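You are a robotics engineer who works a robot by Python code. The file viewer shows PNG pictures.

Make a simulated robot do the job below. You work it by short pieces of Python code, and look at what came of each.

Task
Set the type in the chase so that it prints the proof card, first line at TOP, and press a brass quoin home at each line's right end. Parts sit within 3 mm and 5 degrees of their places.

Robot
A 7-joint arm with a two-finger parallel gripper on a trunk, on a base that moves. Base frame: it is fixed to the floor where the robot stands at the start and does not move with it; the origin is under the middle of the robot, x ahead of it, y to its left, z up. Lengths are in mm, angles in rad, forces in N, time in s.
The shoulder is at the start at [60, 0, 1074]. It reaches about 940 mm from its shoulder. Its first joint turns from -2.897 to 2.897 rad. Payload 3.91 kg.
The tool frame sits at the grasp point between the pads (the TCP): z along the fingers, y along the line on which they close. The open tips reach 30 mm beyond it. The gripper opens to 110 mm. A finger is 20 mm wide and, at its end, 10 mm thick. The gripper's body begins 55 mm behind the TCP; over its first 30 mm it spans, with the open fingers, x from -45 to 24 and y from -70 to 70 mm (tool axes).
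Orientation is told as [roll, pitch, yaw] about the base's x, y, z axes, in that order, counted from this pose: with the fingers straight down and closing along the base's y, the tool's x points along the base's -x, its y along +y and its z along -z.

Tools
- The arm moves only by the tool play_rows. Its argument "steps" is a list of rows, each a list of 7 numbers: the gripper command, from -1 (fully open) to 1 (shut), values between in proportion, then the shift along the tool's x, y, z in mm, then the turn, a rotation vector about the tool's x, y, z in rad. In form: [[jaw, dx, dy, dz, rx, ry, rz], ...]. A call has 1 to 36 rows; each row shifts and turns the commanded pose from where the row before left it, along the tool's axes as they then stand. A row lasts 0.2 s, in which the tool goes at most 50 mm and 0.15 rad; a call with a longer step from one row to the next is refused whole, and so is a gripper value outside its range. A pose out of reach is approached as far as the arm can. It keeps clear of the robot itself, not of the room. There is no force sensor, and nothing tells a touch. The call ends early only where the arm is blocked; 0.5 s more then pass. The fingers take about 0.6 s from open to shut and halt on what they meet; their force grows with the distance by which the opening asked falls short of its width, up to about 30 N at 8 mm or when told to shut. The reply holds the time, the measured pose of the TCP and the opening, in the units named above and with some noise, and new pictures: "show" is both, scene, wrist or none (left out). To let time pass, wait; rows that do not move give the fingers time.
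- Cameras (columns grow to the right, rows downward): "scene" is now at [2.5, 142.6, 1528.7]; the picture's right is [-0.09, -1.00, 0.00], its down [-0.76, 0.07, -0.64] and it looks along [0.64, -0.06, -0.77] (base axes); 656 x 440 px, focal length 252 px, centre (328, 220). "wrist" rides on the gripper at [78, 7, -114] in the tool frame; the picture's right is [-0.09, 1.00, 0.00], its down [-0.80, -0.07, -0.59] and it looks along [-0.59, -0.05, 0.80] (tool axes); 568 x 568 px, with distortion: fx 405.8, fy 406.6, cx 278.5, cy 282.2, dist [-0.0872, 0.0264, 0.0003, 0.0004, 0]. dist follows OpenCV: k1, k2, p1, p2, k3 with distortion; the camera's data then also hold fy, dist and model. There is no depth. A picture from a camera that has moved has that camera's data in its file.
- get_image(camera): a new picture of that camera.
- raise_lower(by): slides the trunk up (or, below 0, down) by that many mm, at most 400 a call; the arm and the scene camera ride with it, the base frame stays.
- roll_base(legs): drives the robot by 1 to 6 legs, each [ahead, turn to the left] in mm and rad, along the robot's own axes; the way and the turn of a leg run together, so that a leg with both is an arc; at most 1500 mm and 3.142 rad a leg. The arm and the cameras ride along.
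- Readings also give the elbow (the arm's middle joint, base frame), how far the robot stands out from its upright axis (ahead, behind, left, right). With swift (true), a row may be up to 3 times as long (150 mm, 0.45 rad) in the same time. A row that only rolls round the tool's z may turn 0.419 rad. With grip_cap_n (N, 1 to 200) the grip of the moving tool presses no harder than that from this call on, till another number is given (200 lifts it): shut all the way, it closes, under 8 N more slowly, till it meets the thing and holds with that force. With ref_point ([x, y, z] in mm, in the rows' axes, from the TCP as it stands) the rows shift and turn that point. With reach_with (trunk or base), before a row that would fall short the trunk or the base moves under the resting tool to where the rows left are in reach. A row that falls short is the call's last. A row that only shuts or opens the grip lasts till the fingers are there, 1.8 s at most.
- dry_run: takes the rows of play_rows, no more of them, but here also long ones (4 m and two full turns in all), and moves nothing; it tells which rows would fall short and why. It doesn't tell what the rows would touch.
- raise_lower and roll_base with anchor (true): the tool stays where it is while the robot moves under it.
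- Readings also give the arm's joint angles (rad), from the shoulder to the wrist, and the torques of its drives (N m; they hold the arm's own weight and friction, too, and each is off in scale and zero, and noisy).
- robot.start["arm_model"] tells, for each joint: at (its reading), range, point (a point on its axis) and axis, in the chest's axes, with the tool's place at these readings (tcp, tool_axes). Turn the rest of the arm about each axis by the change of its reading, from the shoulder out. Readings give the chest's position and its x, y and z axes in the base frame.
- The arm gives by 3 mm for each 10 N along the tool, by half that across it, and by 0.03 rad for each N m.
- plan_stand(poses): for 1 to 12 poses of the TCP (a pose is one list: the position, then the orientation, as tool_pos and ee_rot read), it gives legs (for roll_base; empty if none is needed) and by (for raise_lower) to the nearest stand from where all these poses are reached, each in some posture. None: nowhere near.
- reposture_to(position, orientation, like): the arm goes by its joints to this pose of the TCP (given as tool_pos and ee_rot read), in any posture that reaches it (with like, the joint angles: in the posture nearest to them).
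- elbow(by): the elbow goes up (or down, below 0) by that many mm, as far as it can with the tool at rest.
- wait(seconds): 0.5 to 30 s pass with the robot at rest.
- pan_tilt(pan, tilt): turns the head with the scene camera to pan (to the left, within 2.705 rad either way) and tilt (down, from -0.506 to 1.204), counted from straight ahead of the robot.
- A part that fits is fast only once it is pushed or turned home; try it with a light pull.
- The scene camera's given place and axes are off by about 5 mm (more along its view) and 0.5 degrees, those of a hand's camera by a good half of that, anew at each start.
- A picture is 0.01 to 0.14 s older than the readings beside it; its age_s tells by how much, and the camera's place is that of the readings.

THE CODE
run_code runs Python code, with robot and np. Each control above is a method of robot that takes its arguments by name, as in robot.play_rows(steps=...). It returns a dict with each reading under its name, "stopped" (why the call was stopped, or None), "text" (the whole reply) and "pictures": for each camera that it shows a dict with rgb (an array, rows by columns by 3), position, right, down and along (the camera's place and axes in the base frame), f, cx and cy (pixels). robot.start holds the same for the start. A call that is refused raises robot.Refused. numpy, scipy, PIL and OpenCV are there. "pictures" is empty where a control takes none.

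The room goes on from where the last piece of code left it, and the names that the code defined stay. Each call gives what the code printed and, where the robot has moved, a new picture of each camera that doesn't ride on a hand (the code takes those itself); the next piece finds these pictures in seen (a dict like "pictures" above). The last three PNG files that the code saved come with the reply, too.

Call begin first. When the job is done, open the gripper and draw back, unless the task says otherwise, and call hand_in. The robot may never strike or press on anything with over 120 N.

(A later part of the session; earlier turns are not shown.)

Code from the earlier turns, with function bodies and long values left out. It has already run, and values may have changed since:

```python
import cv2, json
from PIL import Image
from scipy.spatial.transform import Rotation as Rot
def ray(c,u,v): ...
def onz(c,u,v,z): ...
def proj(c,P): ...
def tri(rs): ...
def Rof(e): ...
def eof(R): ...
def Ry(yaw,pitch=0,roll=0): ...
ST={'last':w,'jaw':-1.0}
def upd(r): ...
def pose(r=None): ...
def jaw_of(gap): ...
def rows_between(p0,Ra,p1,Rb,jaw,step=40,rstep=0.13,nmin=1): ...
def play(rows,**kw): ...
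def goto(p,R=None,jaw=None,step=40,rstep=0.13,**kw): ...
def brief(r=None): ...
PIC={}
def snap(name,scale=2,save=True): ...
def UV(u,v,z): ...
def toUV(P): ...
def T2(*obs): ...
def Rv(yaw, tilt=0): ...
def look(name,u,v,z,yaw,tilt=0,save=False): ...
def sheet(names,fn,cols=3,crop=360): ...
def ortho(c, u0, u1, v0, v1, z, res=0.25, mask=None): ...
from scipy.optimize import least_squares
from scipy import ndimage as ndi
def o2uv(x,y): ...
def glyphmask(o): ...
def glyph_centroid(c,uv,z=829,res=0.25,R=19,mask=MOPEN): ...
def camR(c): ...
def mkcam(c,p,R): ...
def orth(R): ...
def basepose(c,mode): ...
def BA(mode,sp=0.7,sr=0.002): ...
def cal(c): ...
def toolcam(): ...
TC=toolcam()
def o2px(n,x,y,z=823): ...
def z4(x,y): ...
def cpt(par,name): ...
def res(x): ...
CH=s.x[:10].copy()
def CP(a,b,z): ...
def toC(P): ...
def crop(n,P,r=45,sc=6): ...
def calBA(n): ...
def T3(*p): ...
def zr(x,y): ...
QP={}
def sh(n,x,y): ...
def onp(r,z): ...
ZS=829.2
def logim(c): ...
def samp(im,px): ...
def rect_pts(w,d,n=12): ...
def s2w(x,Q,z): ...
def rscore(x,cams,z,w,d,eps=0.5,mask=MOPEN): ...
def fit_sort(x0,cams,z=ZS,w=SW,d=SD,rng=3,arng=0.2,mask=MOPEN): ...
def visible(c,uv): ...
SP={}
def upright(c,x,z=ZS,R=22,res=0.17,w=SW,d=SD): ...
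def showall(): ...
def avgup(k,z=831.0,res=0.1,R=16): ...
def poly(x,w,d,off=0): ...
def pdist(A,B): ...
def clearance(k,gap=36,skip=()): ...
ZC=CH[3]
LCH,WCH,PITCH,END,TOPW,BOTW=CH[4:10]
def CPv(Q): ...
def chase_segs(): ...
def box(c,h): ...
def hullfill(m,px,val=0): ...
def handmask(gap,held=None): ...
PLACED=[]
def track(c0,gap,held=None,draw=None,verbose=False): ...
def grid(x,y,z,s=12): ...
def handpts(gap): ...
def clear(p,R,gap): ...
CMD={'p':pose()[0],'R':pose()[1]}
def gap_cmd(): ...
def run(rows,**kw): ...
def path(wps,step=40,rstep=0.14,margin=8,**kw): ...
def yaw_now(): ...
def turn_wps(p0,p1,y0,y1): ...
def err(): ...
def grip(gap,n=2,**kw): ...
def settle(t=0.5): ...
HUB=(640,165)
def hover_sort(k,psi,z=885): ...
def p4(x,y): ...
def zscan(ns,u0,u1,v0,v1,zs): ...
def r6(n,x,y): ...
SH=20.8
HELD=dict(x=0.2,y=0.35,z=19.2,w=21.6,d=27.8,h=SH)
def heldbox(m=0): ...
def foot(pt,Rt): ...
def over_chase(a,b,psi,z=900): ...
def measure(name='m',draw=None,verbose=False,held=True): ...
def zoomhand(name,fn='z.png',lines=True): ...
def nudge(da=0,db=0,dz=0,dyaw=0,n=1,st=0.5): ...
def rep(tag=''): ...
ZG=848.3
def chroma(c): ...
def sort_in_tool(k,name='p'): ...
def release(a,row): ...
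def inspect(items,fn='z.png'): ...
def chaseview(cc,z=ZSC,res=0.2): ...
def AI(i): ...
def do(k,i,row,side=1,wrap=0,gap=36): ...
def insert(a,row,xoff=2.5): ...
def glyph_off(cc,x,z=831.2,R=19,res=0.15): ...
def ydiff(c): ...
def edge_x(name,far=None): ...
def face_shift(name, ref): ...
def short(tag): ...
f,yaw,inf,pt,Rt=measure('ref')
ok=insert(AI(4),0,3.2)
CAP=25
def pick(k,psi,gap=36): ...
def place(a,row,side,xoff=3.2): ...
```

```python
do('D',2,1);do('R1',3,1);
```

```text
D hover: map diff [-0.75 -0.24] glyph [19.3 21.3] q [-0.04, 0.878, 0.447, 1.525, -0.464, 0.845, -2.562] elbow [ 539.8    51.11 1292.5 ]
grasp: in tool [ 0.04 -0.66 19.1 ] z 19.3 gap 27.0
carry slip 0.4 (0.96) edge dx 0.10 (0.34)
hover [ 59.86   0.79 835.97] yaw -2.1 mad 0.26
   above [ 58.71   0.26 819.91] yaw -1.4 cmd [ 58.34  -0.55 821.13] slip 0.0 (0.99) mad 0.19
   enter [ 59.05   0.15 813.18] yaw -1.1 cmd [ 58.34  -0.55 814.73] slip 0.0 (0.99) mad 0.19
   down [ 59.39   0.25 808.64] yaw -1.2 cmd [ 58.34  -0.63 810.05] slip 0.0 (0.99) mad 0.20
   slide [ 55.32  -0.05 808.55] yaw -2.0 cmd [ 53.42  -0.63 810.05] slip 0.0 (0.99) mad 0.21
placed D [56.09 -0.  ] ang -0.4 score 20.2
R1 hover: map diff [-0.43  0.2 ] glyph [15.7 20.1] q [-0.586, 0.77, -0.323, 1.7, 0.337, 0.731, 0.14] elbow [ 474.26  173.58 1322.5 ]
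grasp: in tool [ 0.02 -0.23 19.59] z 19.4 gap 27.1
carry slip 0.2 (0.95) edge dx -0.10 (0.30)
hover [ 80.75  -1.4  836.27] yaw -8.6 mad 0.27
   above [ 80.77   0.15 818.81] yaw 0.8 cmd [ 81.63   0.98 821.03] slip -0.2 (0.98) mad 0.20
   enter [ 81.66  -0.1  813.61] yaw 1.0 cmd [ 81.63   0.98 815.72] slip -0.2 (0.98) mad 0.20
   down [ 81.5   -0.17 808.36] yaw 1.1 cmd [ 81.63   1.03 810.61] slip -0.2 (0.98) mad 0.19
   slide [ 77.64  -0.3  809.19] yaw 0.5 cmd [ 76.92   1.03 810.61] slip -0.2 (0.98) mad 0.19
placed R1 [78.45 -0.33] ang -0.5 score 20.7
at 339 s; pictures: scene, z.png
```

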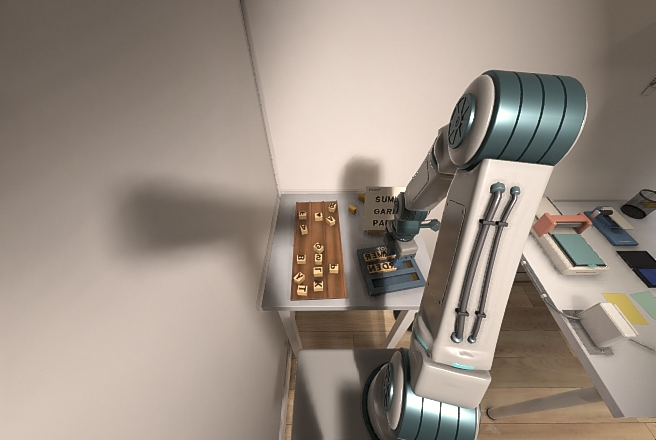

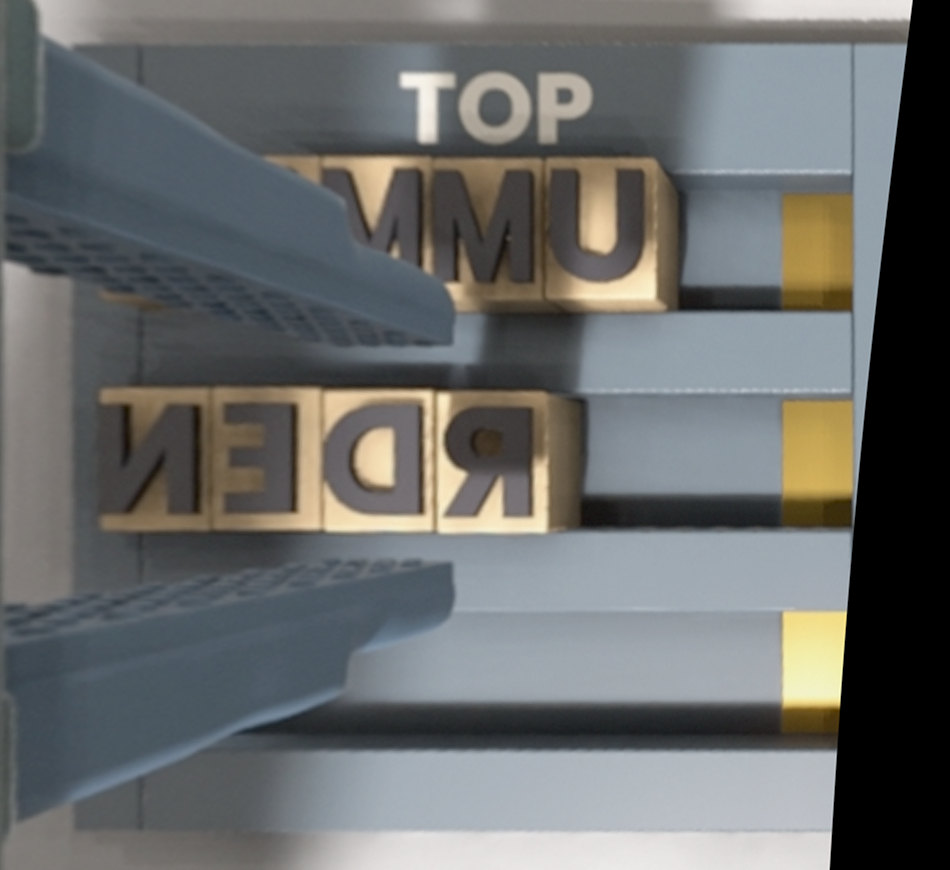

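```python
do('A1',4,1,-1,1);do('G',5,1);
```

```text
A1 hover: map diff [-0.69  0.25] glyph [16.3 19.9] q [-0.337, 0.85, 0.12, 1.489, -0.124, 0.815, -1.325] elbow [ 517.71  129.79 1296.1 ]
grasp: in tool [ 0.69 -0.7  19.28] z 19.1 gap 26.9
carry slip 0.0 (0.98) edge dx -1.10 (0.37)
hover [103.97  -1.24 836.41] yaw 2.2 mad 0.15
   above [102.93   0.68 819.46] yaw -6.7 cmd [103.34   0.87 821.09] slip 0.0 (0.99) mad 0.18
   align [102.94   0.72 819.49] yaw -6.7 cmd [103.69   0.4  821.09] slip 0.0 (0.99) mad 0.18
   align [103.75  -0.46 819.34] yaw -7.0 cmd [104.03  -0.09 821.09] slip 0.0 (0.99) mad 0.19
   align [103.76  -0.46 819.32] yaw -6.9 cmd [103.97   0.35 821.09] slip 0.0 (0.99) mad 0.18
   align [103.74  -0.46 819.34] yaw -6.8 cmd [103.9    0.8  821.09] slip 0.0 (0.99) mad 0.20
   align [103.84   0.59 819.21] yaw -6.8 cmd [103.84   1.25 821.09] slip 0.0 (0.99) mad 0.17
   enter [103.66   0.44 813.59] yaw -7.1 cmd [103.84   1.25 815.38] slip -0.2 (0.98) mad 0.19
   down [103.63   0.43 808.41] yaw -6.8 cmd [103.84   1.03 810.29] slip -0.2 (0.99) mad 0.20
   slide [100.3    0.47 808.17] yaw -6.8 cmd [ 99.33   1.03 810.29] slip -0.2 (0.98) mad 0.26
placed A1 [101.05   0.1 ] ang 0.6 score 20.3
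G hover: map diff [-0.11  0.47] glyph [18.6 20.7] q [-0.183, 0.67, 0.251, 1.894, -0.274, 0.611, -1.789] elbow [ 486.79   79.14 1352.3 ]
grasp: in tool [-0.07  0.03 20.38] z 19.5 gap 26.9
carry slip 0.2 (0.91) edge dx 0.40 (0.31)
hover [127.38  -0.69 837.05] yaw -4.9 mad 0.26
   above [126.24   0.3  818.77] yaw -4.6 cmd [125.21   0.48 820.25] slip 0.2 (0.91) mad 0.17
   enter [126.24   0.23 813.2 ] yaw -4.2 cmd [125.21   0.48 814.97] slip 0.0 (0.91) mad 0.19
   down [126.08   0.23 808.71] yaw -4.5 cmd [125.21   0.37 810.27] slip 0.0 (0.92) mad 0.17
   slide [121.3   -0.32 808.47] yaw -7.1 cmd [120.58   0.37 810.27] slip -0.2 (0.95) mad 0.19
placed G [122.68  -0.26] ang -1.9 score 11.6
at 394 s; pictures: scene, z.png
```

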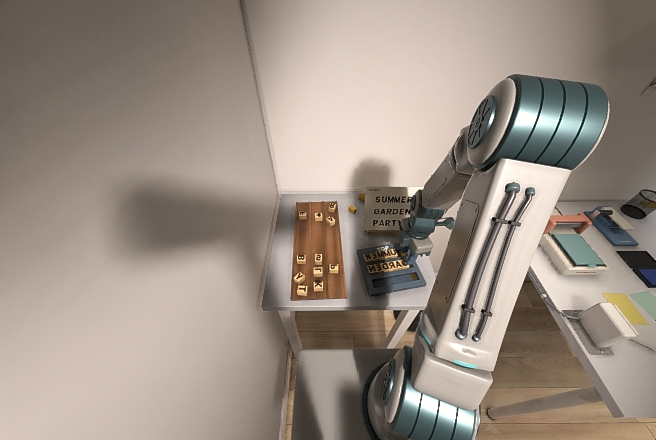

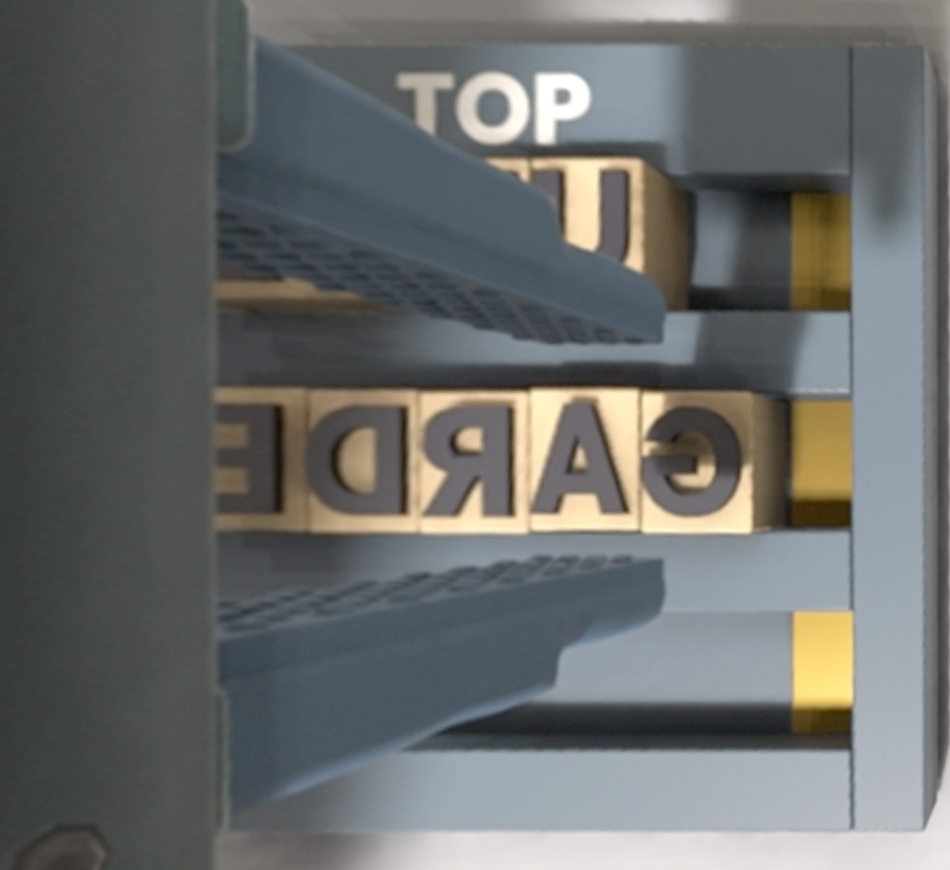

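```python
def chase_segs(cam):
    S=[];bt=PITCH+WCH/2+TOPW;bb=-PITCH-WCH/2-BOTW
    for r in (1,0,-1):
        for e in (1,-1):
            b=r*PITCH+e*WCH/2;S.append(((2,b),(LCH-2,b),(0,-e),'rail%d%d'%(r,e)))
        S.append(((0,r*PITCH-12),(0,r*PITCH+12),(1,0),'L'))
        if cam[0]<LCH-10: S.append(((LCH,r*PITCH-12),(LCH,r*PITCH+12),(-1,0),'R'))
    for a,t in((0,'sL'),(LCH,'sR')):
        for b0,b1 in ((PITCH+16.5,bt-2),(16.5,PITCH-16.5),(-PITCH+16.5,-16.5),(bb+2,-PITCH-16.5)): S.append(((a,b0),(a,b1),(1,0),t))
    if cam[1]<bt: S.append(((-END+2,bt),(LCH+END-2,bt),(0,1),'ot'))
    if cam[1]>bb: S.append(((-END+2,bb),(LCH+END-2,bb),(0,-1),'ob'))
    if cam[0]>-END: S.append(((-END,bb+2),(-END,bt-2),(-1,0),'ol'))
    if cam[0]<LCH+END: S.append(((LCH+END,bb+2),(LCH+END,bt-2),(1,0),'or'))
    return S
def track(c0,gap,held=None,draw=None,verbose=False):
    c=cal(c0);m=handmask(gap,held)
    for nm,a,b,hw in PLACED: hullfill(m,proj(c,CPv(box([a,b,822+3*(nm[0]=='q')],[hw+1.5,15.3,7+3*(nm[0]=='q')]))))
    g=np.log(cv2.GaussianBlur(c0['rgb'].astype(np.float32).mean(2),(0,0),0.7)+12)
    Q=[];N=[];T=[]
    for p,q,n,tag in chase_segs(toC(c['position'])):
        k=int(np.hypot(q[0]-p[0],q[1]-p[1])/(1.5 if tag[0]=='s' else 3))+1
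        for t in np.linspace(0,1,k): Q.append([p[0]+t*(q[0]-p[0]),p[1]+t*(q[1]-p[1]),ZC]);N.append([*n,0]);T.append(tag)
    Q=np.array(Q);N=np.array(N,float);T=np.array(T);W=CPv(Q);W2=CPv(Q+N*.5);W3=CPv(Q+np.cross(N,[0,0,1])*.5)
    p0=c['position'];Rc=camR(c)
    def cam(x): return mkcam(c,p0+x[:3],Rot.from_rotvec(x[3:]*1e-3).as_matrix()@Rc)
    x=np.zeros(6);outer=np.char.startswith(T,'o');seam=np.char.startswith(T,'s')
    for rng in (6,3.5,2.5):
        cc=cam(x);px=proj(cc,W);tg=proj(cc,W3)-px;tg/=np.linalg.norm(tg,axis=1)[:,None];nn=np.c_[-tg[:,1],tg[:,0]];nn*=np.sign(((proj(cc,W2)-px)*nn).sum(1))[:,None]
        D=W-cc['position'];ok=np.hypot(D@cc['right'],D@cc['down'])<D@cc['along']
        for s in(-4,0,4):
            pp=px+nn*s;ok&=ndi.map_coordinates(m,[pp[:,1],pp[:,0]],order=0,cval=0)>0
        ts=np.arange(-rng-2,rng+2.01,.25)
        prof=0
        for o in(-2,-1,0,1,2):
            pp=px[:,None]+nn[:,None]*ts[None,:,None]+tg[:,None]*o
            prof=prof+ndi.map_coordinates(g,[pp[...,1],pp[...,0]],order=1,mode='nearest')/5
        gr=(prof[:,12:-4]-prof[:,4:-12])/2;tt=ts[8:-8];val=np.minimum(prof[:,16:],prof[:,:-16])*0+(prof[:,16:]+prof[:,:-16])/2-prof[:,8:-8]
        G=np.where(seam[:,None],val,np.where(outer[:,None],np.abs(gr),-gr))
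        i=G.argmax(1);st=G.max(1);ok&=(st>0.035)&(i>0)&(i<len(tt)-1)
        i=np.clip(i,1,len(tt)-2);ar=np.arange(len(i));den=G[ar,i-1]-2*G[ar,i]+G[ar,i+1]
        off=tt[i]+.25*.5*(G[ar,i-1]-G[ar,i+1])/np.where(np.abs(den)<1e-9,-1e-9,den)
        tgt=(px+nn*off[:,None])[ok];Wk=W[ok];nk=nn[ok]
        def res(x):
            e=((proj(cam(x),Wk)-tgt)*nk).sum(1)/0.5
            e=np.sign(e)*np.sqrt(np.log1p(e*e))*0.6
            return np.r_[e,x[:3]/[1.0,1.0,0.7],x[3:]/2.5]
        x=least_squares(res,x).x
    cc=cam(x);e=((proj(cc,Wk)-tgt)*nk).sum(1)
    if verbose: print('n',ok.sum(),'mad',np.median(abs(e)).round(2),'x',x,{str(t):(int((T[ok]==t).sum()),float(np.median(e[T[ok]==t]).round(2))) for t in sorted(set(T[ok]))})
    Rt=camR(cc)@camR(TC).T;pt=cc['position']-Rt@TC['position']
    return pt,Rt,cc,dict(n=int(ok.sum()),mad=float(np.median(abs(e))),x=x)
measure(held=False,verbose=True);inspect(PLACED[-3:]);
```

```text
n 161 mad 0.18 x [ 0.14 -0.97 -1.5  -2.63  0.49 -1.56] {'ob': (37, -0.13), 'ot': (20, -0.29), 'rail-1-1': (22, -0.12), 'rail-11': (7, 0.63), 'rail0-1': (4, -0.48), 'rail01': (4, -0.16), 'rail1-1': (11, 0.04), 'rail11': (11, -0.1), 'sR': (45, 0.03)}
placed R1 [75.43 -0.46] ang -0.1 score 17.2
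placed A1 [102.59   0.25] ang -0.3 score 15.5
placed G [122.54  -0.25] ang -0.9 score 15.9
at 394 s; pictures: z.png
```

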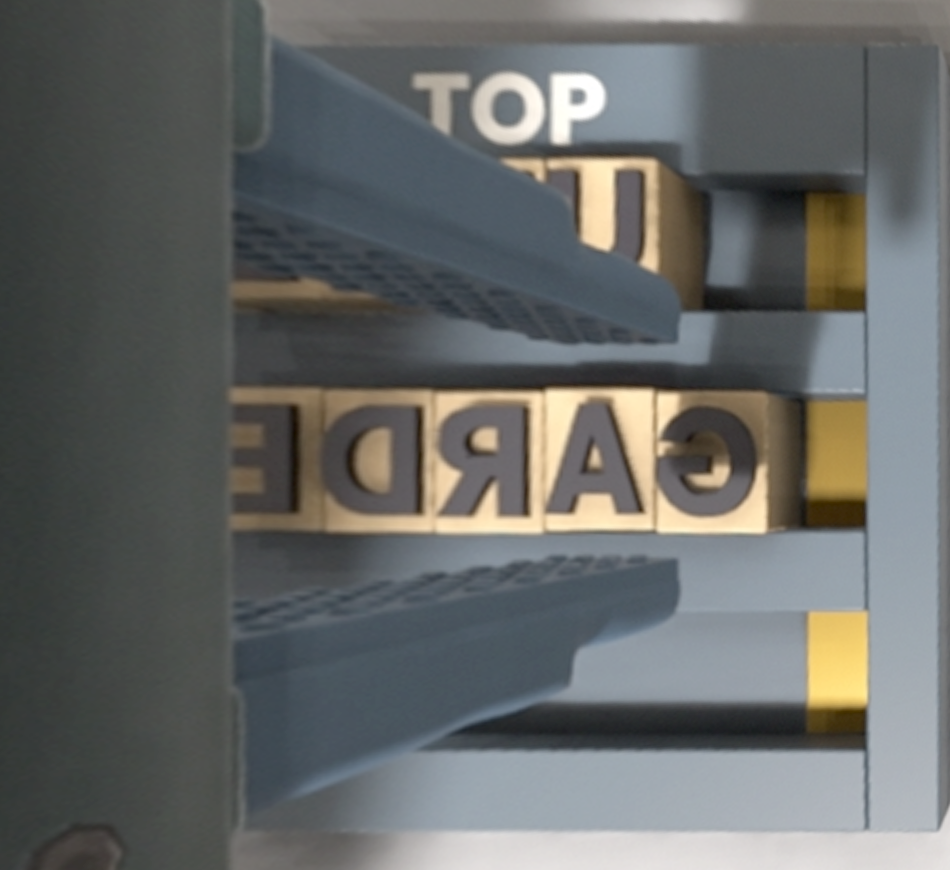

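```python
ST['jaw']=jaw_of(36)
hover_sort('S',SP['S'][2]+np.pi/2,868)
c=cal(snap('S1',save=False));df,sz=glyph_off(c,SP['S']);print(df,sz)
xS=SP['S']+np.r_[df,0]
path([(UV(SP['S'][0]+5,SP['S'][1]+60,868),None)]);settle()
c2=cal(snap('S2',save=False));df,sz=glyph_off(c2,SP['S']);print(df,sz)
a=upright(c2,SP['S']+np.r_[df,0],z=831.2,R=15,res=0.05)
b=upright(c,xS,z=831.2,R=15,res=0.05)
cd=cv2.resize(PIC['card']['rgb'][270:312,346:388][::-1],(600,600),interpolation=cv2.INTER_CUBIC)
Image.fromarray(np.vstack([np.hstack([a,a[::-1,::-1],cd]),np.hstack([b,b[::-1,::-1],np.dstack([a[...,1],a[::-1,::-1,1],a[::-1,::-1,1]])])])).save('z.png')
```

```text
[ 1.15 -0.24] (np.float64(14.399999999999864), np.float64(19.199999999999818))
[-0.42  0.04] (np.float64(14.999999999999858), np.float64(21.1499999999998))
at 399 s; pictures: scene, z.png
```

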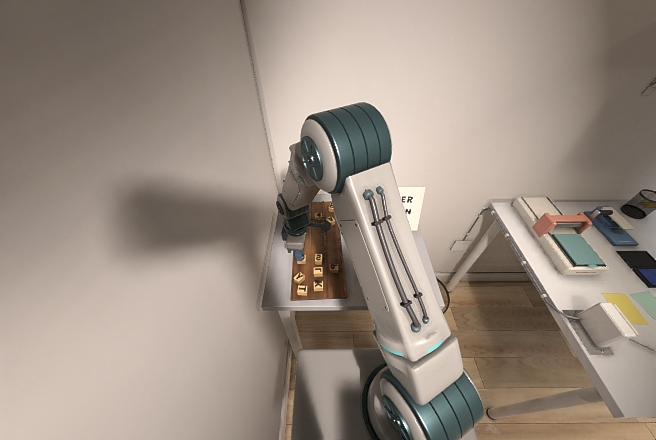

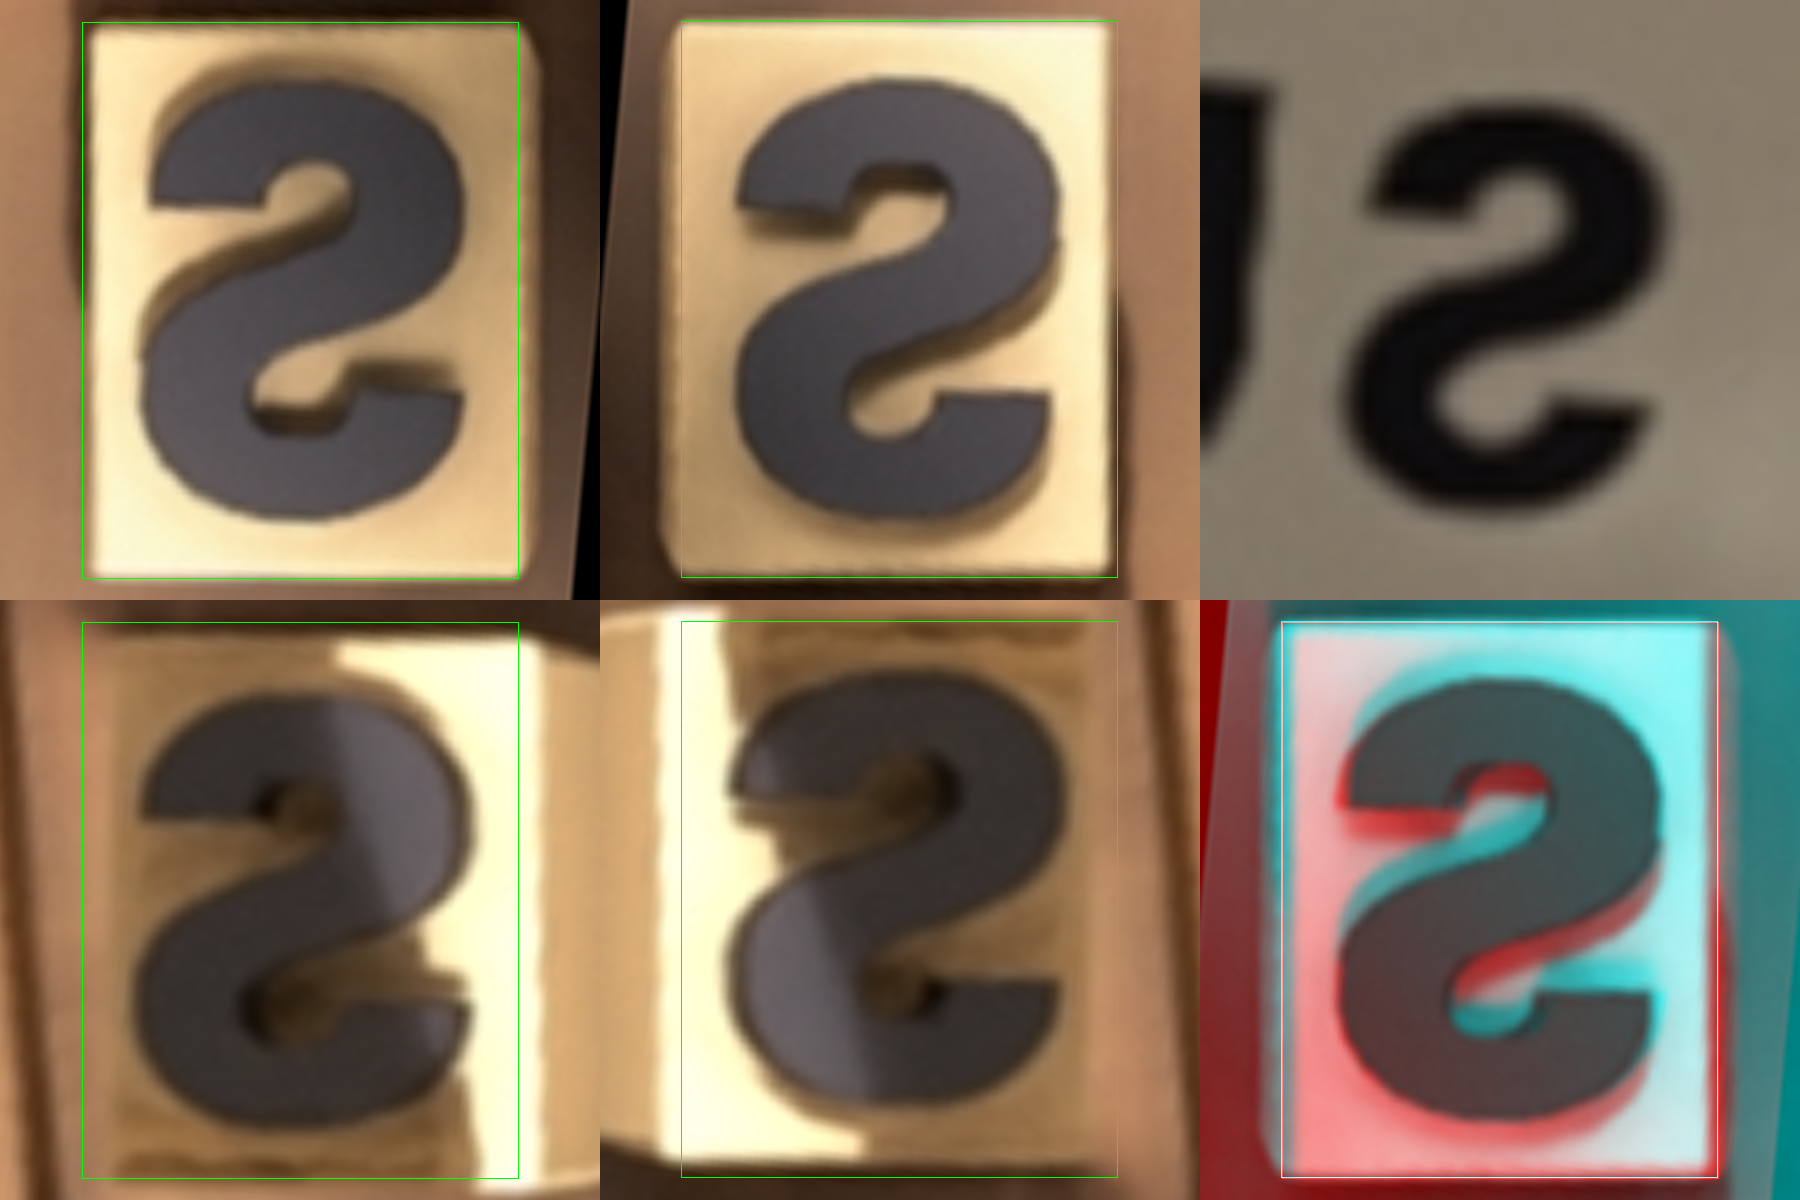

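```python
def inspect(items,fn='z.png'):
    f,yaw,inf,pt,Rt=measure(held=False);c=PIC['m']
    if fn: Image.fromarray(chaseview(c['cc'])).save(fn)
def release(a,row,fn='z.png'):
    grip(33,n=2);nudge(dz=30,n=3,st=0);nudge(da=0,dz=10)
    PLACED.append([HELD['name'],a,(1-row)*PITCH,11]);return inspect([PLACED[-1]],fn)
do('S',5,0);import shutil;shutil.copy('z.png','z2.png')
do('H',0,2)
```

```text
S hover: map diff [ 0.87 -0.02] glyph [14.5 19.2] q [-0.375, 0.583, 0.047, 2.047, -0.047, 0.513, -1.065] elbow [ 454.08  114.33 1372.3 ]
grasp: in tool [-0.05 -0.52 18.58] z 18.6 gap 27.2
carry slip 0.0 (0.77) edge dx 0.40 (0.31)
hover [127.07  46.82 836.3 ] yaw -9.3 mad 0.15
   above [125.91  45.83 819.82] yaw 0.0 cmd [125.46  46.3  821.2 ] slip -0.2 (0.98) mad 0.12
   align [126.02  46.83 819.52] yaw 0.1 cmd [125.48  46.93 821.2 ] slip -0.2 (0.97) mad 0.11
   enter [126.18  46.77 814.02] yaw -0.6 cmd [125.48  46.93 815.19] slip -0.2 (0.98) mad 0.14
   down [126.15  46.78 808.93] yaw -0.6 cmd [125.48  46.8  809.67] slip -0.2 (0.98) mad 0.17
   slide [122.37  46.65 808.31] yaw -0.2 cmd [120.77  46.8  809.67] slip -0.2 (0.99) mad 0.15
H hover: map diff [-0.63 -0.33] glyph [16.8 14.7] q [-0.471, 0.96, -0.307, 1.295, 0.311, 0.935, 0.002] elbow [ 529.73  164.49 1264.  ]
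grasp: in tool [-0.84  0.6  20.01] z 20.0 gap 26.8
carry slip 0.2 (0.98) edge dx 0.20 (0.31)
hover [ 12.95 -47.62 837.47] yaw -8.7 mad 0.51
   above [ 14.89 -47.05 819.34] yaw -1.2 cmd [ 15.58 -45.74 819.83] slip 0.0 (0.99) mad 0.54
   align [ 13.8  -46.24 818.09] yaw 0.3 cmd [ 15.29 -45.24 819.83] slip -0.2 (0.99) mad 0.42
   enter [ 14.24 -46.29 815.06] yaw -1.4 cmd [ 15.29 -45.24 815.24] slip -0.2 (0.99) mad 0.84
   not in, retry
   above [ 14.57 -46.26 817.6 ] yaw -0.2 cmd [ 15.29 -45.24 819.83] slip -0.2 (0.99) mad 0.44
   enter [ 14.46 -46.22 814.52] yaw -0.9 cmd [ 15.29 -45.24 815.74] slip 0.0 (0.99) mad 0.36
   down [ 14.38 -46.12 809.32] yaw -2.7 cmd [ 15.29 -45.38 809.72] slip 0.0 (0.99) mad 0.38
   slide [ 11.9  -46.39 810.07] yaw -0.8 cmd [ 10.71 -45.38 809.72] slip 0.0 (0.99) mad 0.67
   slide [ 11.87 -46.38 810.04] yaw -1.5 cmd [ 10.01 -45.38 809.72] slip -0.2 (0.99) mad 0.62
at 443 s; pictures: scene, z2.png, z.png
```

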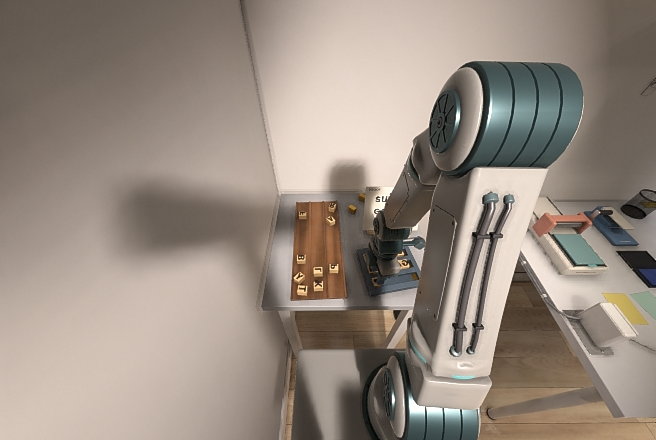

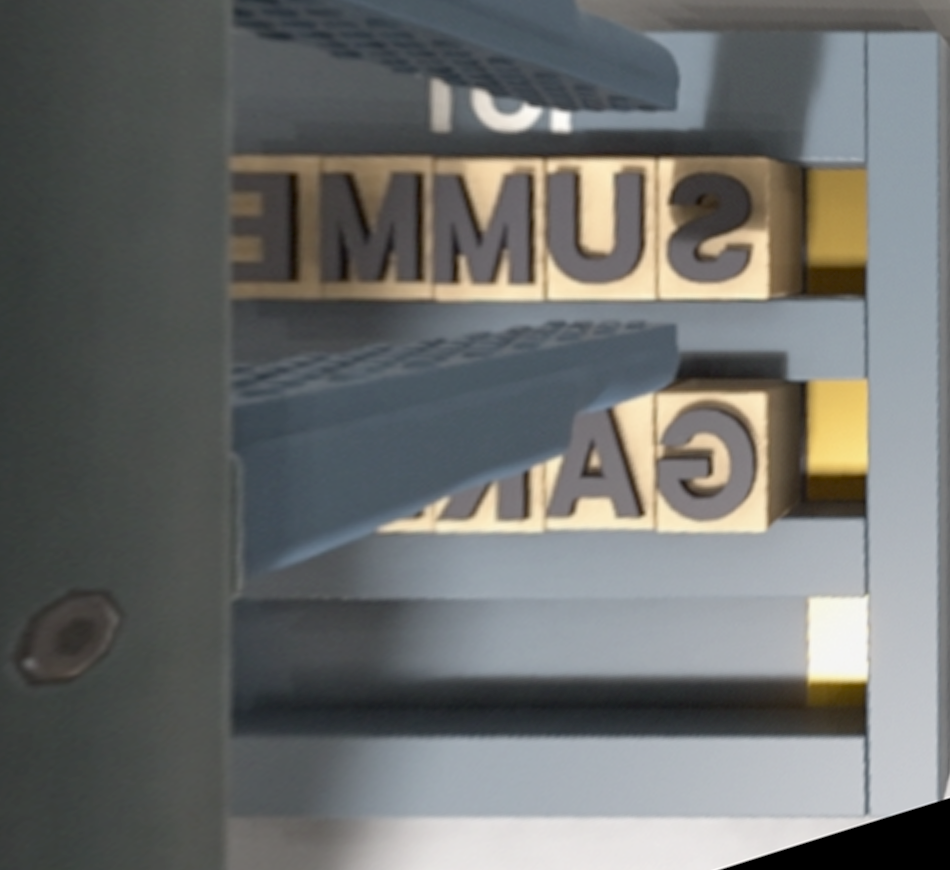

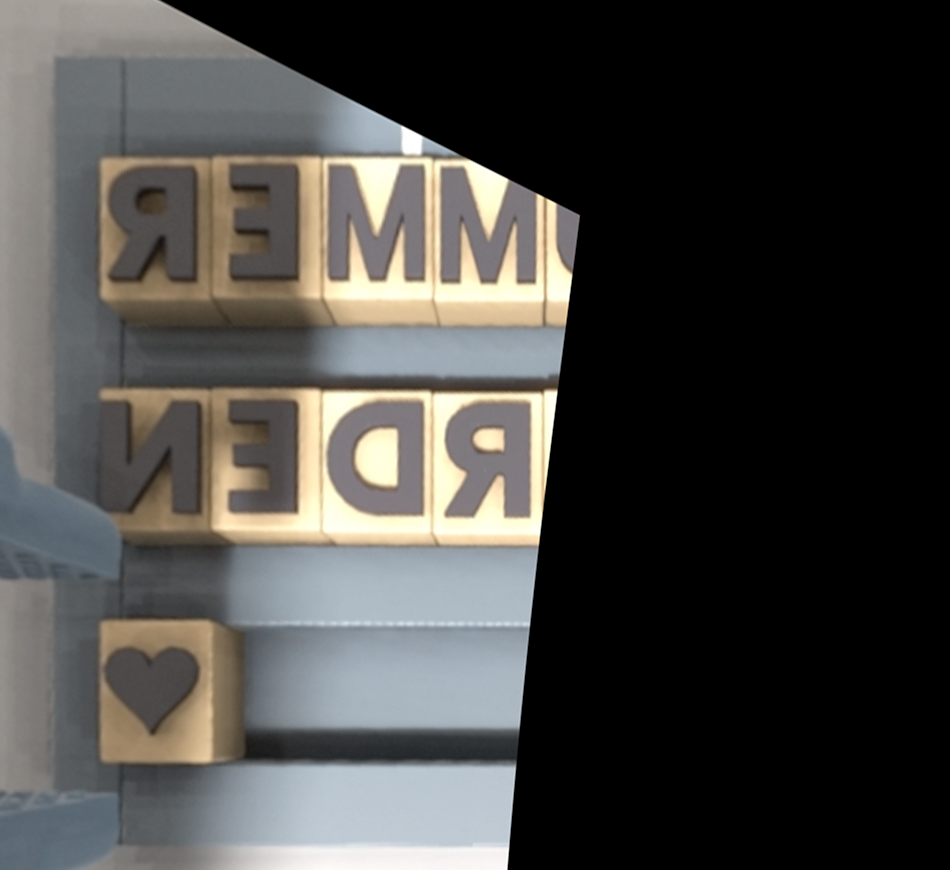

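```python
do('Y',1,2);do('T',2,2,gap=35)
```

```text
Y hover: map diff [-0.17 -0.72] glyph [16.8 20.5] q [-0.724, 0.541, -0.129, 2.15, 0.162, 0.461, -0.396] elbow [ 399.85  170.36 1382.8 ]
grasp: in tool [-0.31 -1.48 19.52] z 20.1 gap 27.0
carry slip -0.4 (0.90) edge dx -0.40 (0.35)
hover [ 34.02 -47.26 838.58] yaw -9.9 mad 0.47
   above [ 36.44 -46.44 818.93] yaw -2.1 cmd [ 38.32 -46.   818.92] slip 0.0 (0.99) mad 0.23
   enter [ 37.39 -46.35 813.44] yaw -2.1 cmd [ 38.32 -46.   813.49] slip 0.0 (0.98) mad 0.27
   down [ 36.25 -46.11 808.12] yaw -1.9 cmd [ 38.32 -46.08 808.55] slip 0.0 (0.98) mad 0.29
   slide [ 33.01 -46.82 808.19] yaw -1.6 cmd [ 34.2  -46.08 808.55] slip -0.2 (0.98) mad 0.32
T hover: map diff [0.1  0.09] glyph [15.9 20.8] q [-0.932, 0.494, -0.314, 2.285, 0.372, 0.408, 0.384] elbow [ 362.82  186.98 1391.1 ]
grasp: in tool [ 0.77 -0.76 19.87] z 19.7 gap 27.2
carry slip 0.0 (0.94) edge dx -0.40 (0.34)
hover [ 56.52 -46.81 837.76] yaw -4.5 mad 0.31
   above [ 59.09 -46.41 819.23] yaw -4.1 cmd [ 60.52 -46.3  819.74] slip -0.2 (0.99) mad 0.24
   enter [ 59.34 -46.47 813.49] yaw -4.0 cmd [ 60.52 -46.3  814.01] slip -0.2 (0.99) mad 0.23
   down [ 59.3  -46.71 808.83] yaw -4.6 cmd [ 60.52 -46.33 809.02] slip -0.2 (0.99) mad 0.45
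   slide [ 55.37 -46.09 807.71] yaw -4.4 cmd [ 55.67 -46.33 809.02] slip -0.2 (0.99) mad 0.20
at 487 s; pictures: scene, z.png
```

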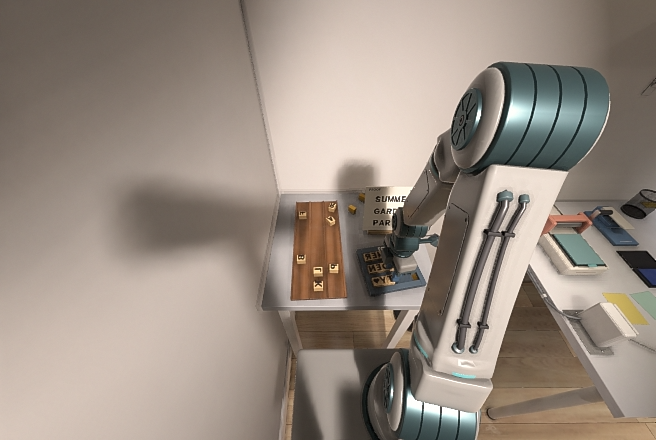

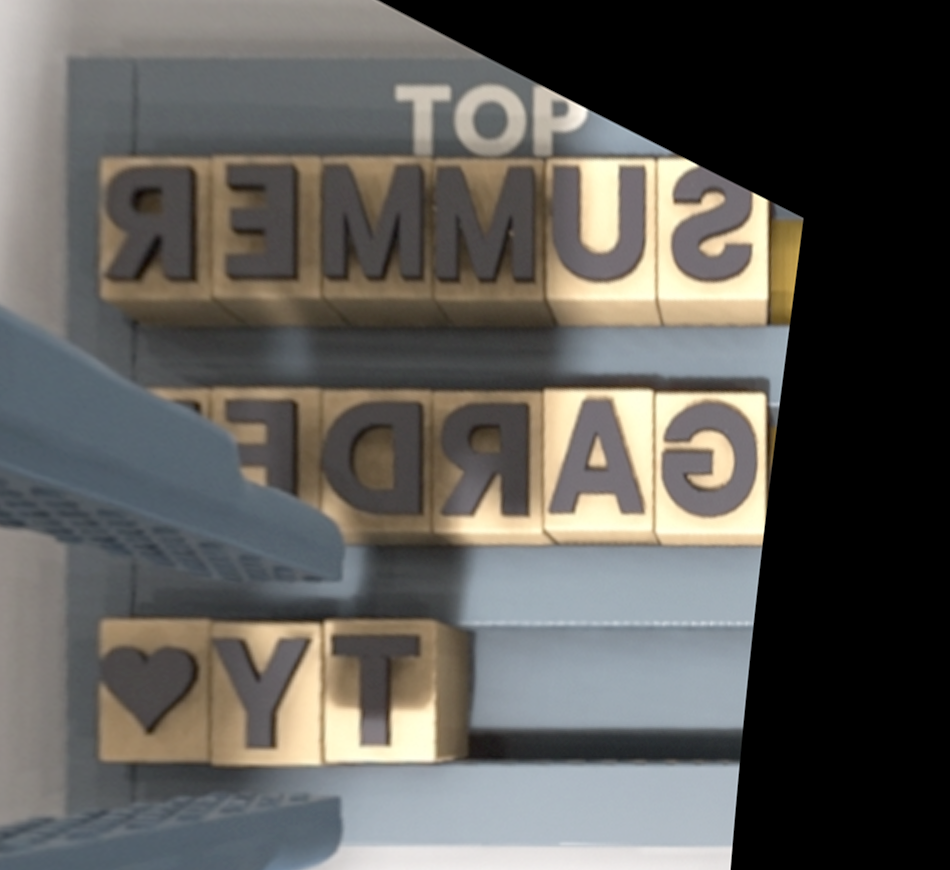

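```python
do('R2',3,2,1,-1);do('A2',4,2)
```

```text
R2 hover: map diff [ 0.19 -0.24] glyph [16.  20.8] q [-0.545, 1.141, -0.735, 1.105, 0.731, 1.143, 1.724] elbow [ 547.36  186.8  1206.2 ]
grasp: in tool [ 0.08  1.04 19.37] z 19.9 gap 26.8
carry slip 1.6 (0.88) edge dx 0.10 (0.30)
hover [ 80.21 -48.17 835.97] yaw -1.3 mad 0.23
   above [ 80.82 -47.08 819.38] yaw -4.3 cmd [ 82.26 -45.36 819.93] slip 0.0 (0.98) mad 0.24
   align [ 80.94 -46.01 819.13] yaw -4.4 cmd [ 82.49 -44.83 819.93] slip -0.2 (0.98) mad 0.17
   enter [ 80.92 -46.06 814.03] yaw -4.3 cmd [ 82.49 -44.83 814.3 ] slip 0.0 (0.98) mad 0.18
   down [ 81.36 -46.04 807.85] yaw -4.1 cmd [ 82.49 -45.05 808.77] slip -0.2 (0.98) mad 0.20
   slide [ 77.39 -46.13 807.52] yaw -3.5 cmd [ 77.92 -45.05 808.77] slip -0.2 (0.98) mad 0.20
A2 hover: map diff [0.96 0.5 ] glyph [16.5 20.4] q [-0.586, 0.937, -0.56, 1.464, 0.572, 0.908, 0.845] elbow [ 508.97  185.73 1275.6 ]
grasp: in tool [-0.29 -0.13 19.15] z 19.2 gap 27.2
carry slip 0.2 (0.92) edge dx -0.30 (0.28)
hover [102.41 -47.68 837.49] yaw -7.6 mad 0.14
   above [103.65 -47.27 818.89] yaw 1.2 cmd [104.29 -45.71 819.81] slip 0.0 (0.98) mad 0.18
   align [103.77 -46.21 818.69] yaw 1.3 cmd [104.28 -45.02 819.81] slip -0.2 (0.98) mad 0.16
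   enter [103.73 -46.26 813.48] yaw 1.2 cmd [104.28 -45.02 814.61] slip -0.2 (0.98) mad 0.20
   down [103.7  -46.1  808.85] yaw 1.6 cmd [104.28 -45.15 809.63] slip -0.2 (0.98) mad 0.16
   slide [ 99.91 -45.99 808.67] yaw 1.3 cmd [ 99.7  -45.15 809.63] slip -0.2 (0.98) mad 0.17
at 544 s; pictures: scene, z.png
```

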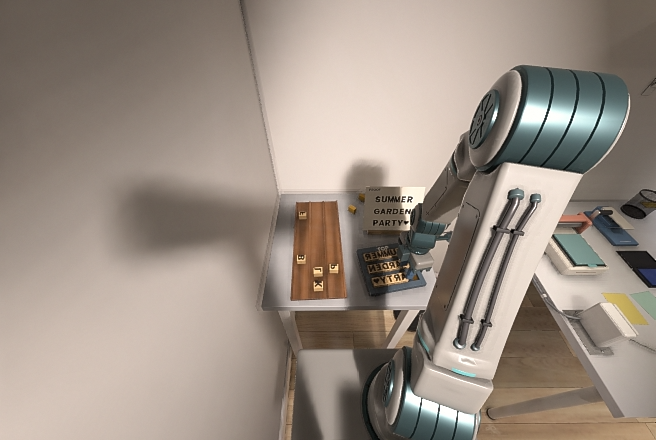

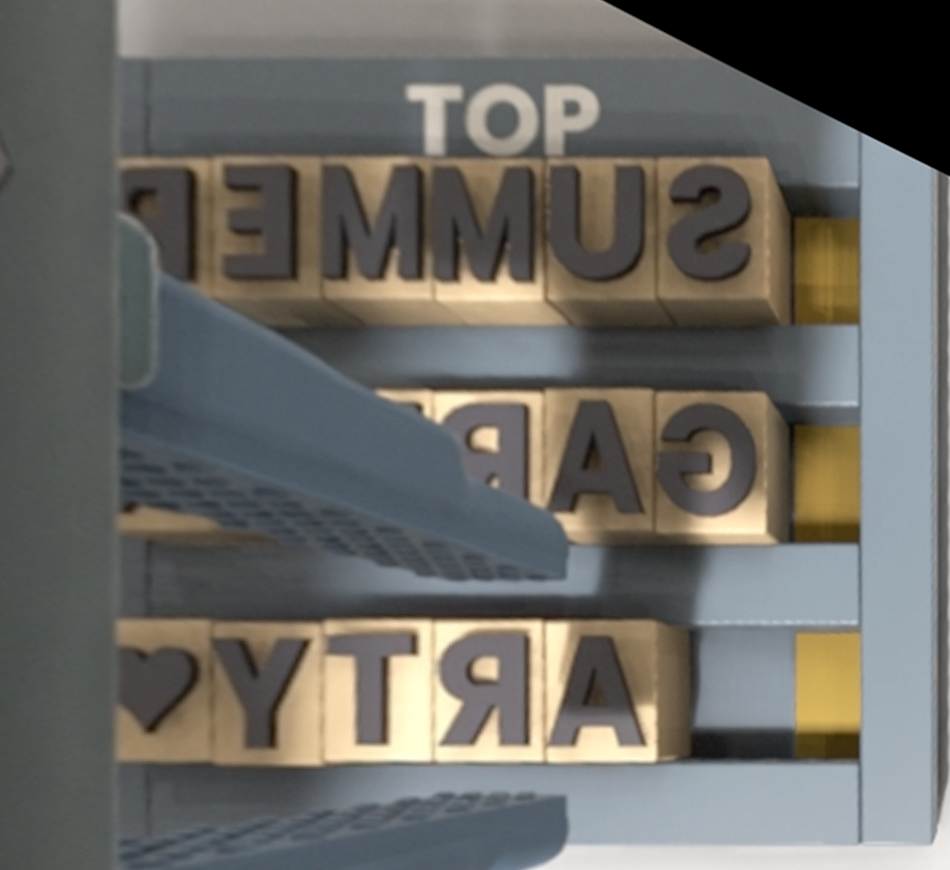

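```python
do('P',5,2)
# wall position from the socket box seen in three views
P,e=tri([ray(cal(PIC['card']),47,88),sh('e2',520,952)]);print(toUV(P),e)
def Rq(psi,tilt): return Rv(psi,tilt)
ZQ=826.3
for k,(cen,ang) in QP.items():
    print(k,cen,np.degrees(ang))
    for nm,psi in (('long',ang-np.pi/2),('long',ang+np.pi/2),('short',ang),('short',ang-np.pi)):
        out=[]
        for t in (-0.35,-0.25,-0.12,0,0.12,0.25):
            R=Rv(psi,t);p=UV(cen[0],cen[1],ZQ-6)-R[:,2]*24
            cl=[clear(p+[0,0,h],R,36) for h in(0,30,60,100,150)]
            out.append((t,int(min(c['card'] for c in cl)),int(cl[0]['back'])))
        print('  ',nm,round(np.degrees(psi)),out)
```

```text
P hover: map diff [-0.41 -0.84] glyph [16.8 21.7] q [-0.01, 0.536, 0.38, 2.215, -0.438, 0.464, -2.384] elbow [ 451.98   41.52 1382.1 ]
grasp: in tool [-0.54 -1.26 18.92] z 18.9 gap 27.0
carry slip 1.4 (0.79) edge dx -0.90 (0.28)
hover [123.51 -46.27 836.85] yaw -4.4 mad 0.13
   above [125.09 -47.32 818.39] yaw -4.6 cmd [127.01 -46.69 819.25] slip 0.0 (0.97) mad 0.16
   align [125.05 -47.32 818.46] yaw -4.6 cmd [127.44 -45.97 819.25] slip 0.0 (0.97) mad 0.17
   align [126.15 -46.42 818.21] yaw -4.4 cmd [127.89 -45.24 819.25] slip 0.0 (0.97) mad 0.17
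   enter [126.16 -46.18 813.65] yaw -4.8 cmd [127.89 -45.24 814.54] slip 0.0 (0.97) mad 0.15
   down [127.05 -46.48 808.5 ] yaw -4.9 cmd [127.89 -45.41 809.39] slip 0.0 (0.97) mad 0.19
   slide [121.24 -46.77 808.16] yaw -5.1 cmd [122.29 -45.41 809.39] slip -0.2 (0.98) mad 0.20
[ 986.33 -521.12  361.  ] [1.8753254001791386, 1.8753254001791262]
q1 [867.8   73.05 826.64] 47.728088563047066
   long -42 [(-0.35, 0, 75), (-0.25, 0, 69), (-0.12, -1, 61), (0, -1, 54), (0.12, -1, 41), (0.25, 6, 18)]
   long 138 [(-0.35, 13, -8), (-0.25, 6, 0), (-0.12, -1, 14), (0, -1, 28), (0.12, -1, 40), (0.25, 0, 53)]
   short 48 [(-0.35, -1, 70), (-0.25, -1, 65), (-0.12, -1, 58), (0, -1, 51), (0.12, -1, 40), (0.25, 0, 22)]
   short -132 [(-0.35, 39, -9), (-0.25, 30, -1), (-0.12, 19, 11), (0, 8, 24), (0.12, 0, 34), (0.25, -1, 47)]
q2 [936.24  25.84 826.22] 54.12040837912639
   long -36 [(-0.35, 21, 12), (-0.25, 33, 5), (-0.12, 40, -3), (0, 40, -10), (0.12, 45, -28), (0.25, 55, -55)]
   long 144 [(-0.35, 84, -87), (-0.25, 78, -76), (-0.12, 69, -61), (0, 60, -45), (0.12, 48, -33), (0.25, 33, -18)]
   short 54 [(-0.35, 5, -2), (-0.25, 14, -7), (-0.12, 23, -13), (0, 34, -18), (0.12, 44, -28), (0.25, 55, -40)]
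   short -126 [(-0.35, 73, -66), (-0.25, 67, -59), (-0.12, 59, -48), (0, 52, -37), (0.12, 43, -27), (0.25, 33, -17)]
q3 [882.42 -74.39 825.5 ] 72.93371926490487
   long -17 [(-0.35, -1, 75), (-0.25, -1, 67), (-0.12, -1, 56), (0, -1, 46), (0.12, -1, 21), (0.25, 0, -10)]
   long 163 [(-0.35, 39, -51), (-0.25, 31, -39), (-0.12, 21, -21), (0, 10, -3), (0.12, -1, 11), (0.25, -1, 28)]
   short 73 [(-0.35, -1, 41), (-0.25, -1, 39), (-0.12, -1, 36), (0, -1, 33), (0.12, 0, 28), (0.25, 3, 22)]
   short -107 [(-0.35, 6, 19), (-0.25, 3, 22), (-0.12, 0, 28), (0, -1, 33), (0.12, -1, 36), (0.25, -1, 39)]
at 568 s; pictures: scene, z.png
```

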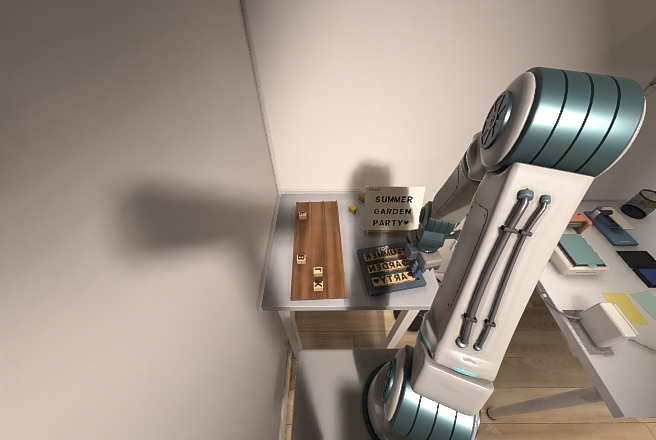

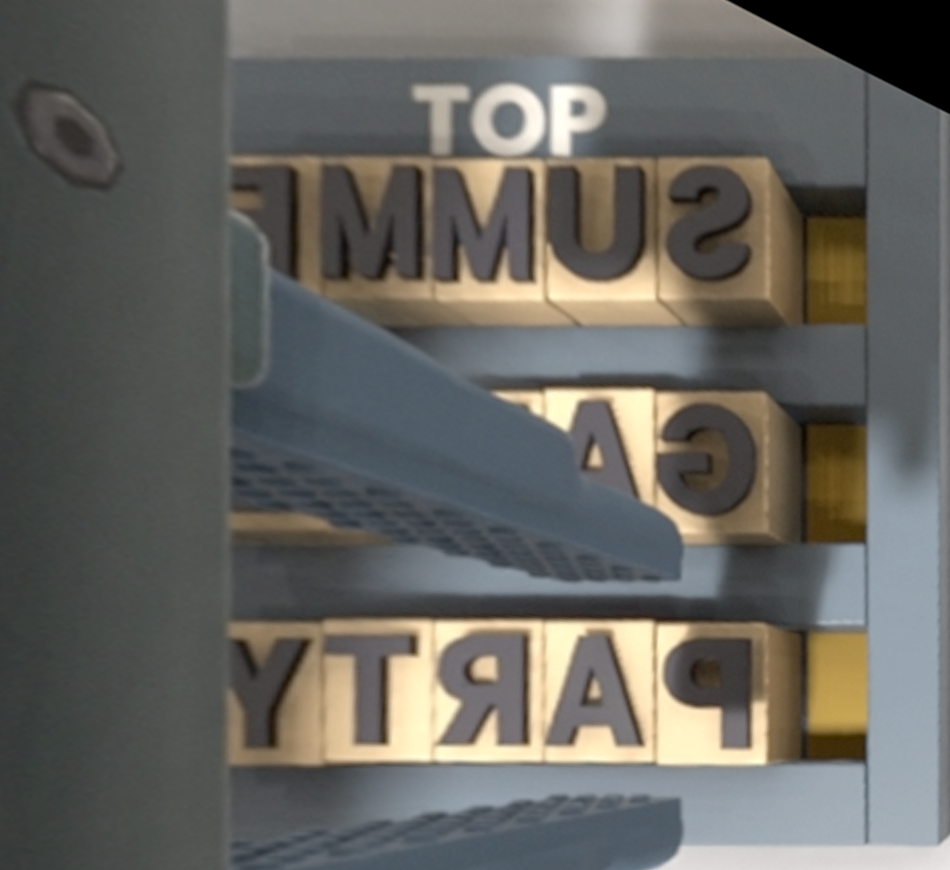

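```python
ims=[]
for n in ('sg1','sg2'):
    c=PIC[n];p,R=c['tp'];x0,y0,sc=245,190,7
    im=(255*(cv2.resize(c['rgb'][y0:y0+130,x0:x0+125],None,fx=sc,fy=sc,interpolation=cv2.INTER_CUBIC)/255.)**.7).astype(np.uint8)
    def drawbox(lo,hi,col):
        lo=np.array(lo,float);hi=np.array(hi,float);B=box((lo+hi)/2,(hi-lo)/2);px=(proj(c,p+B@R.T)-[x0,y0])*sc
        for i in range(8):
            for j in range(i):
                if bin(i^j).count('1')==1: cv2.line(im,tuple(px[i].astype(int)),tuple(px[j].astype(int)),col,1)
    drawbox((-24,-60,-120),(24,60,-55),(255,0,0));drawbox((-45,-28,-115),(-24,28,-58),(0,255,0));drawbox((58,-12,-142),(102,26,-100),(255,255,0));drawbox((-10,55,0),(10,65,30),(0,255,255));drawbox((-10,-65,0),(10,-55,30),(0,255,255))
    ims.append(im)
Image.fromarray(np.hstack(ims)).save('z.png')
```

```text
at 568 s; pictures: z.png
```

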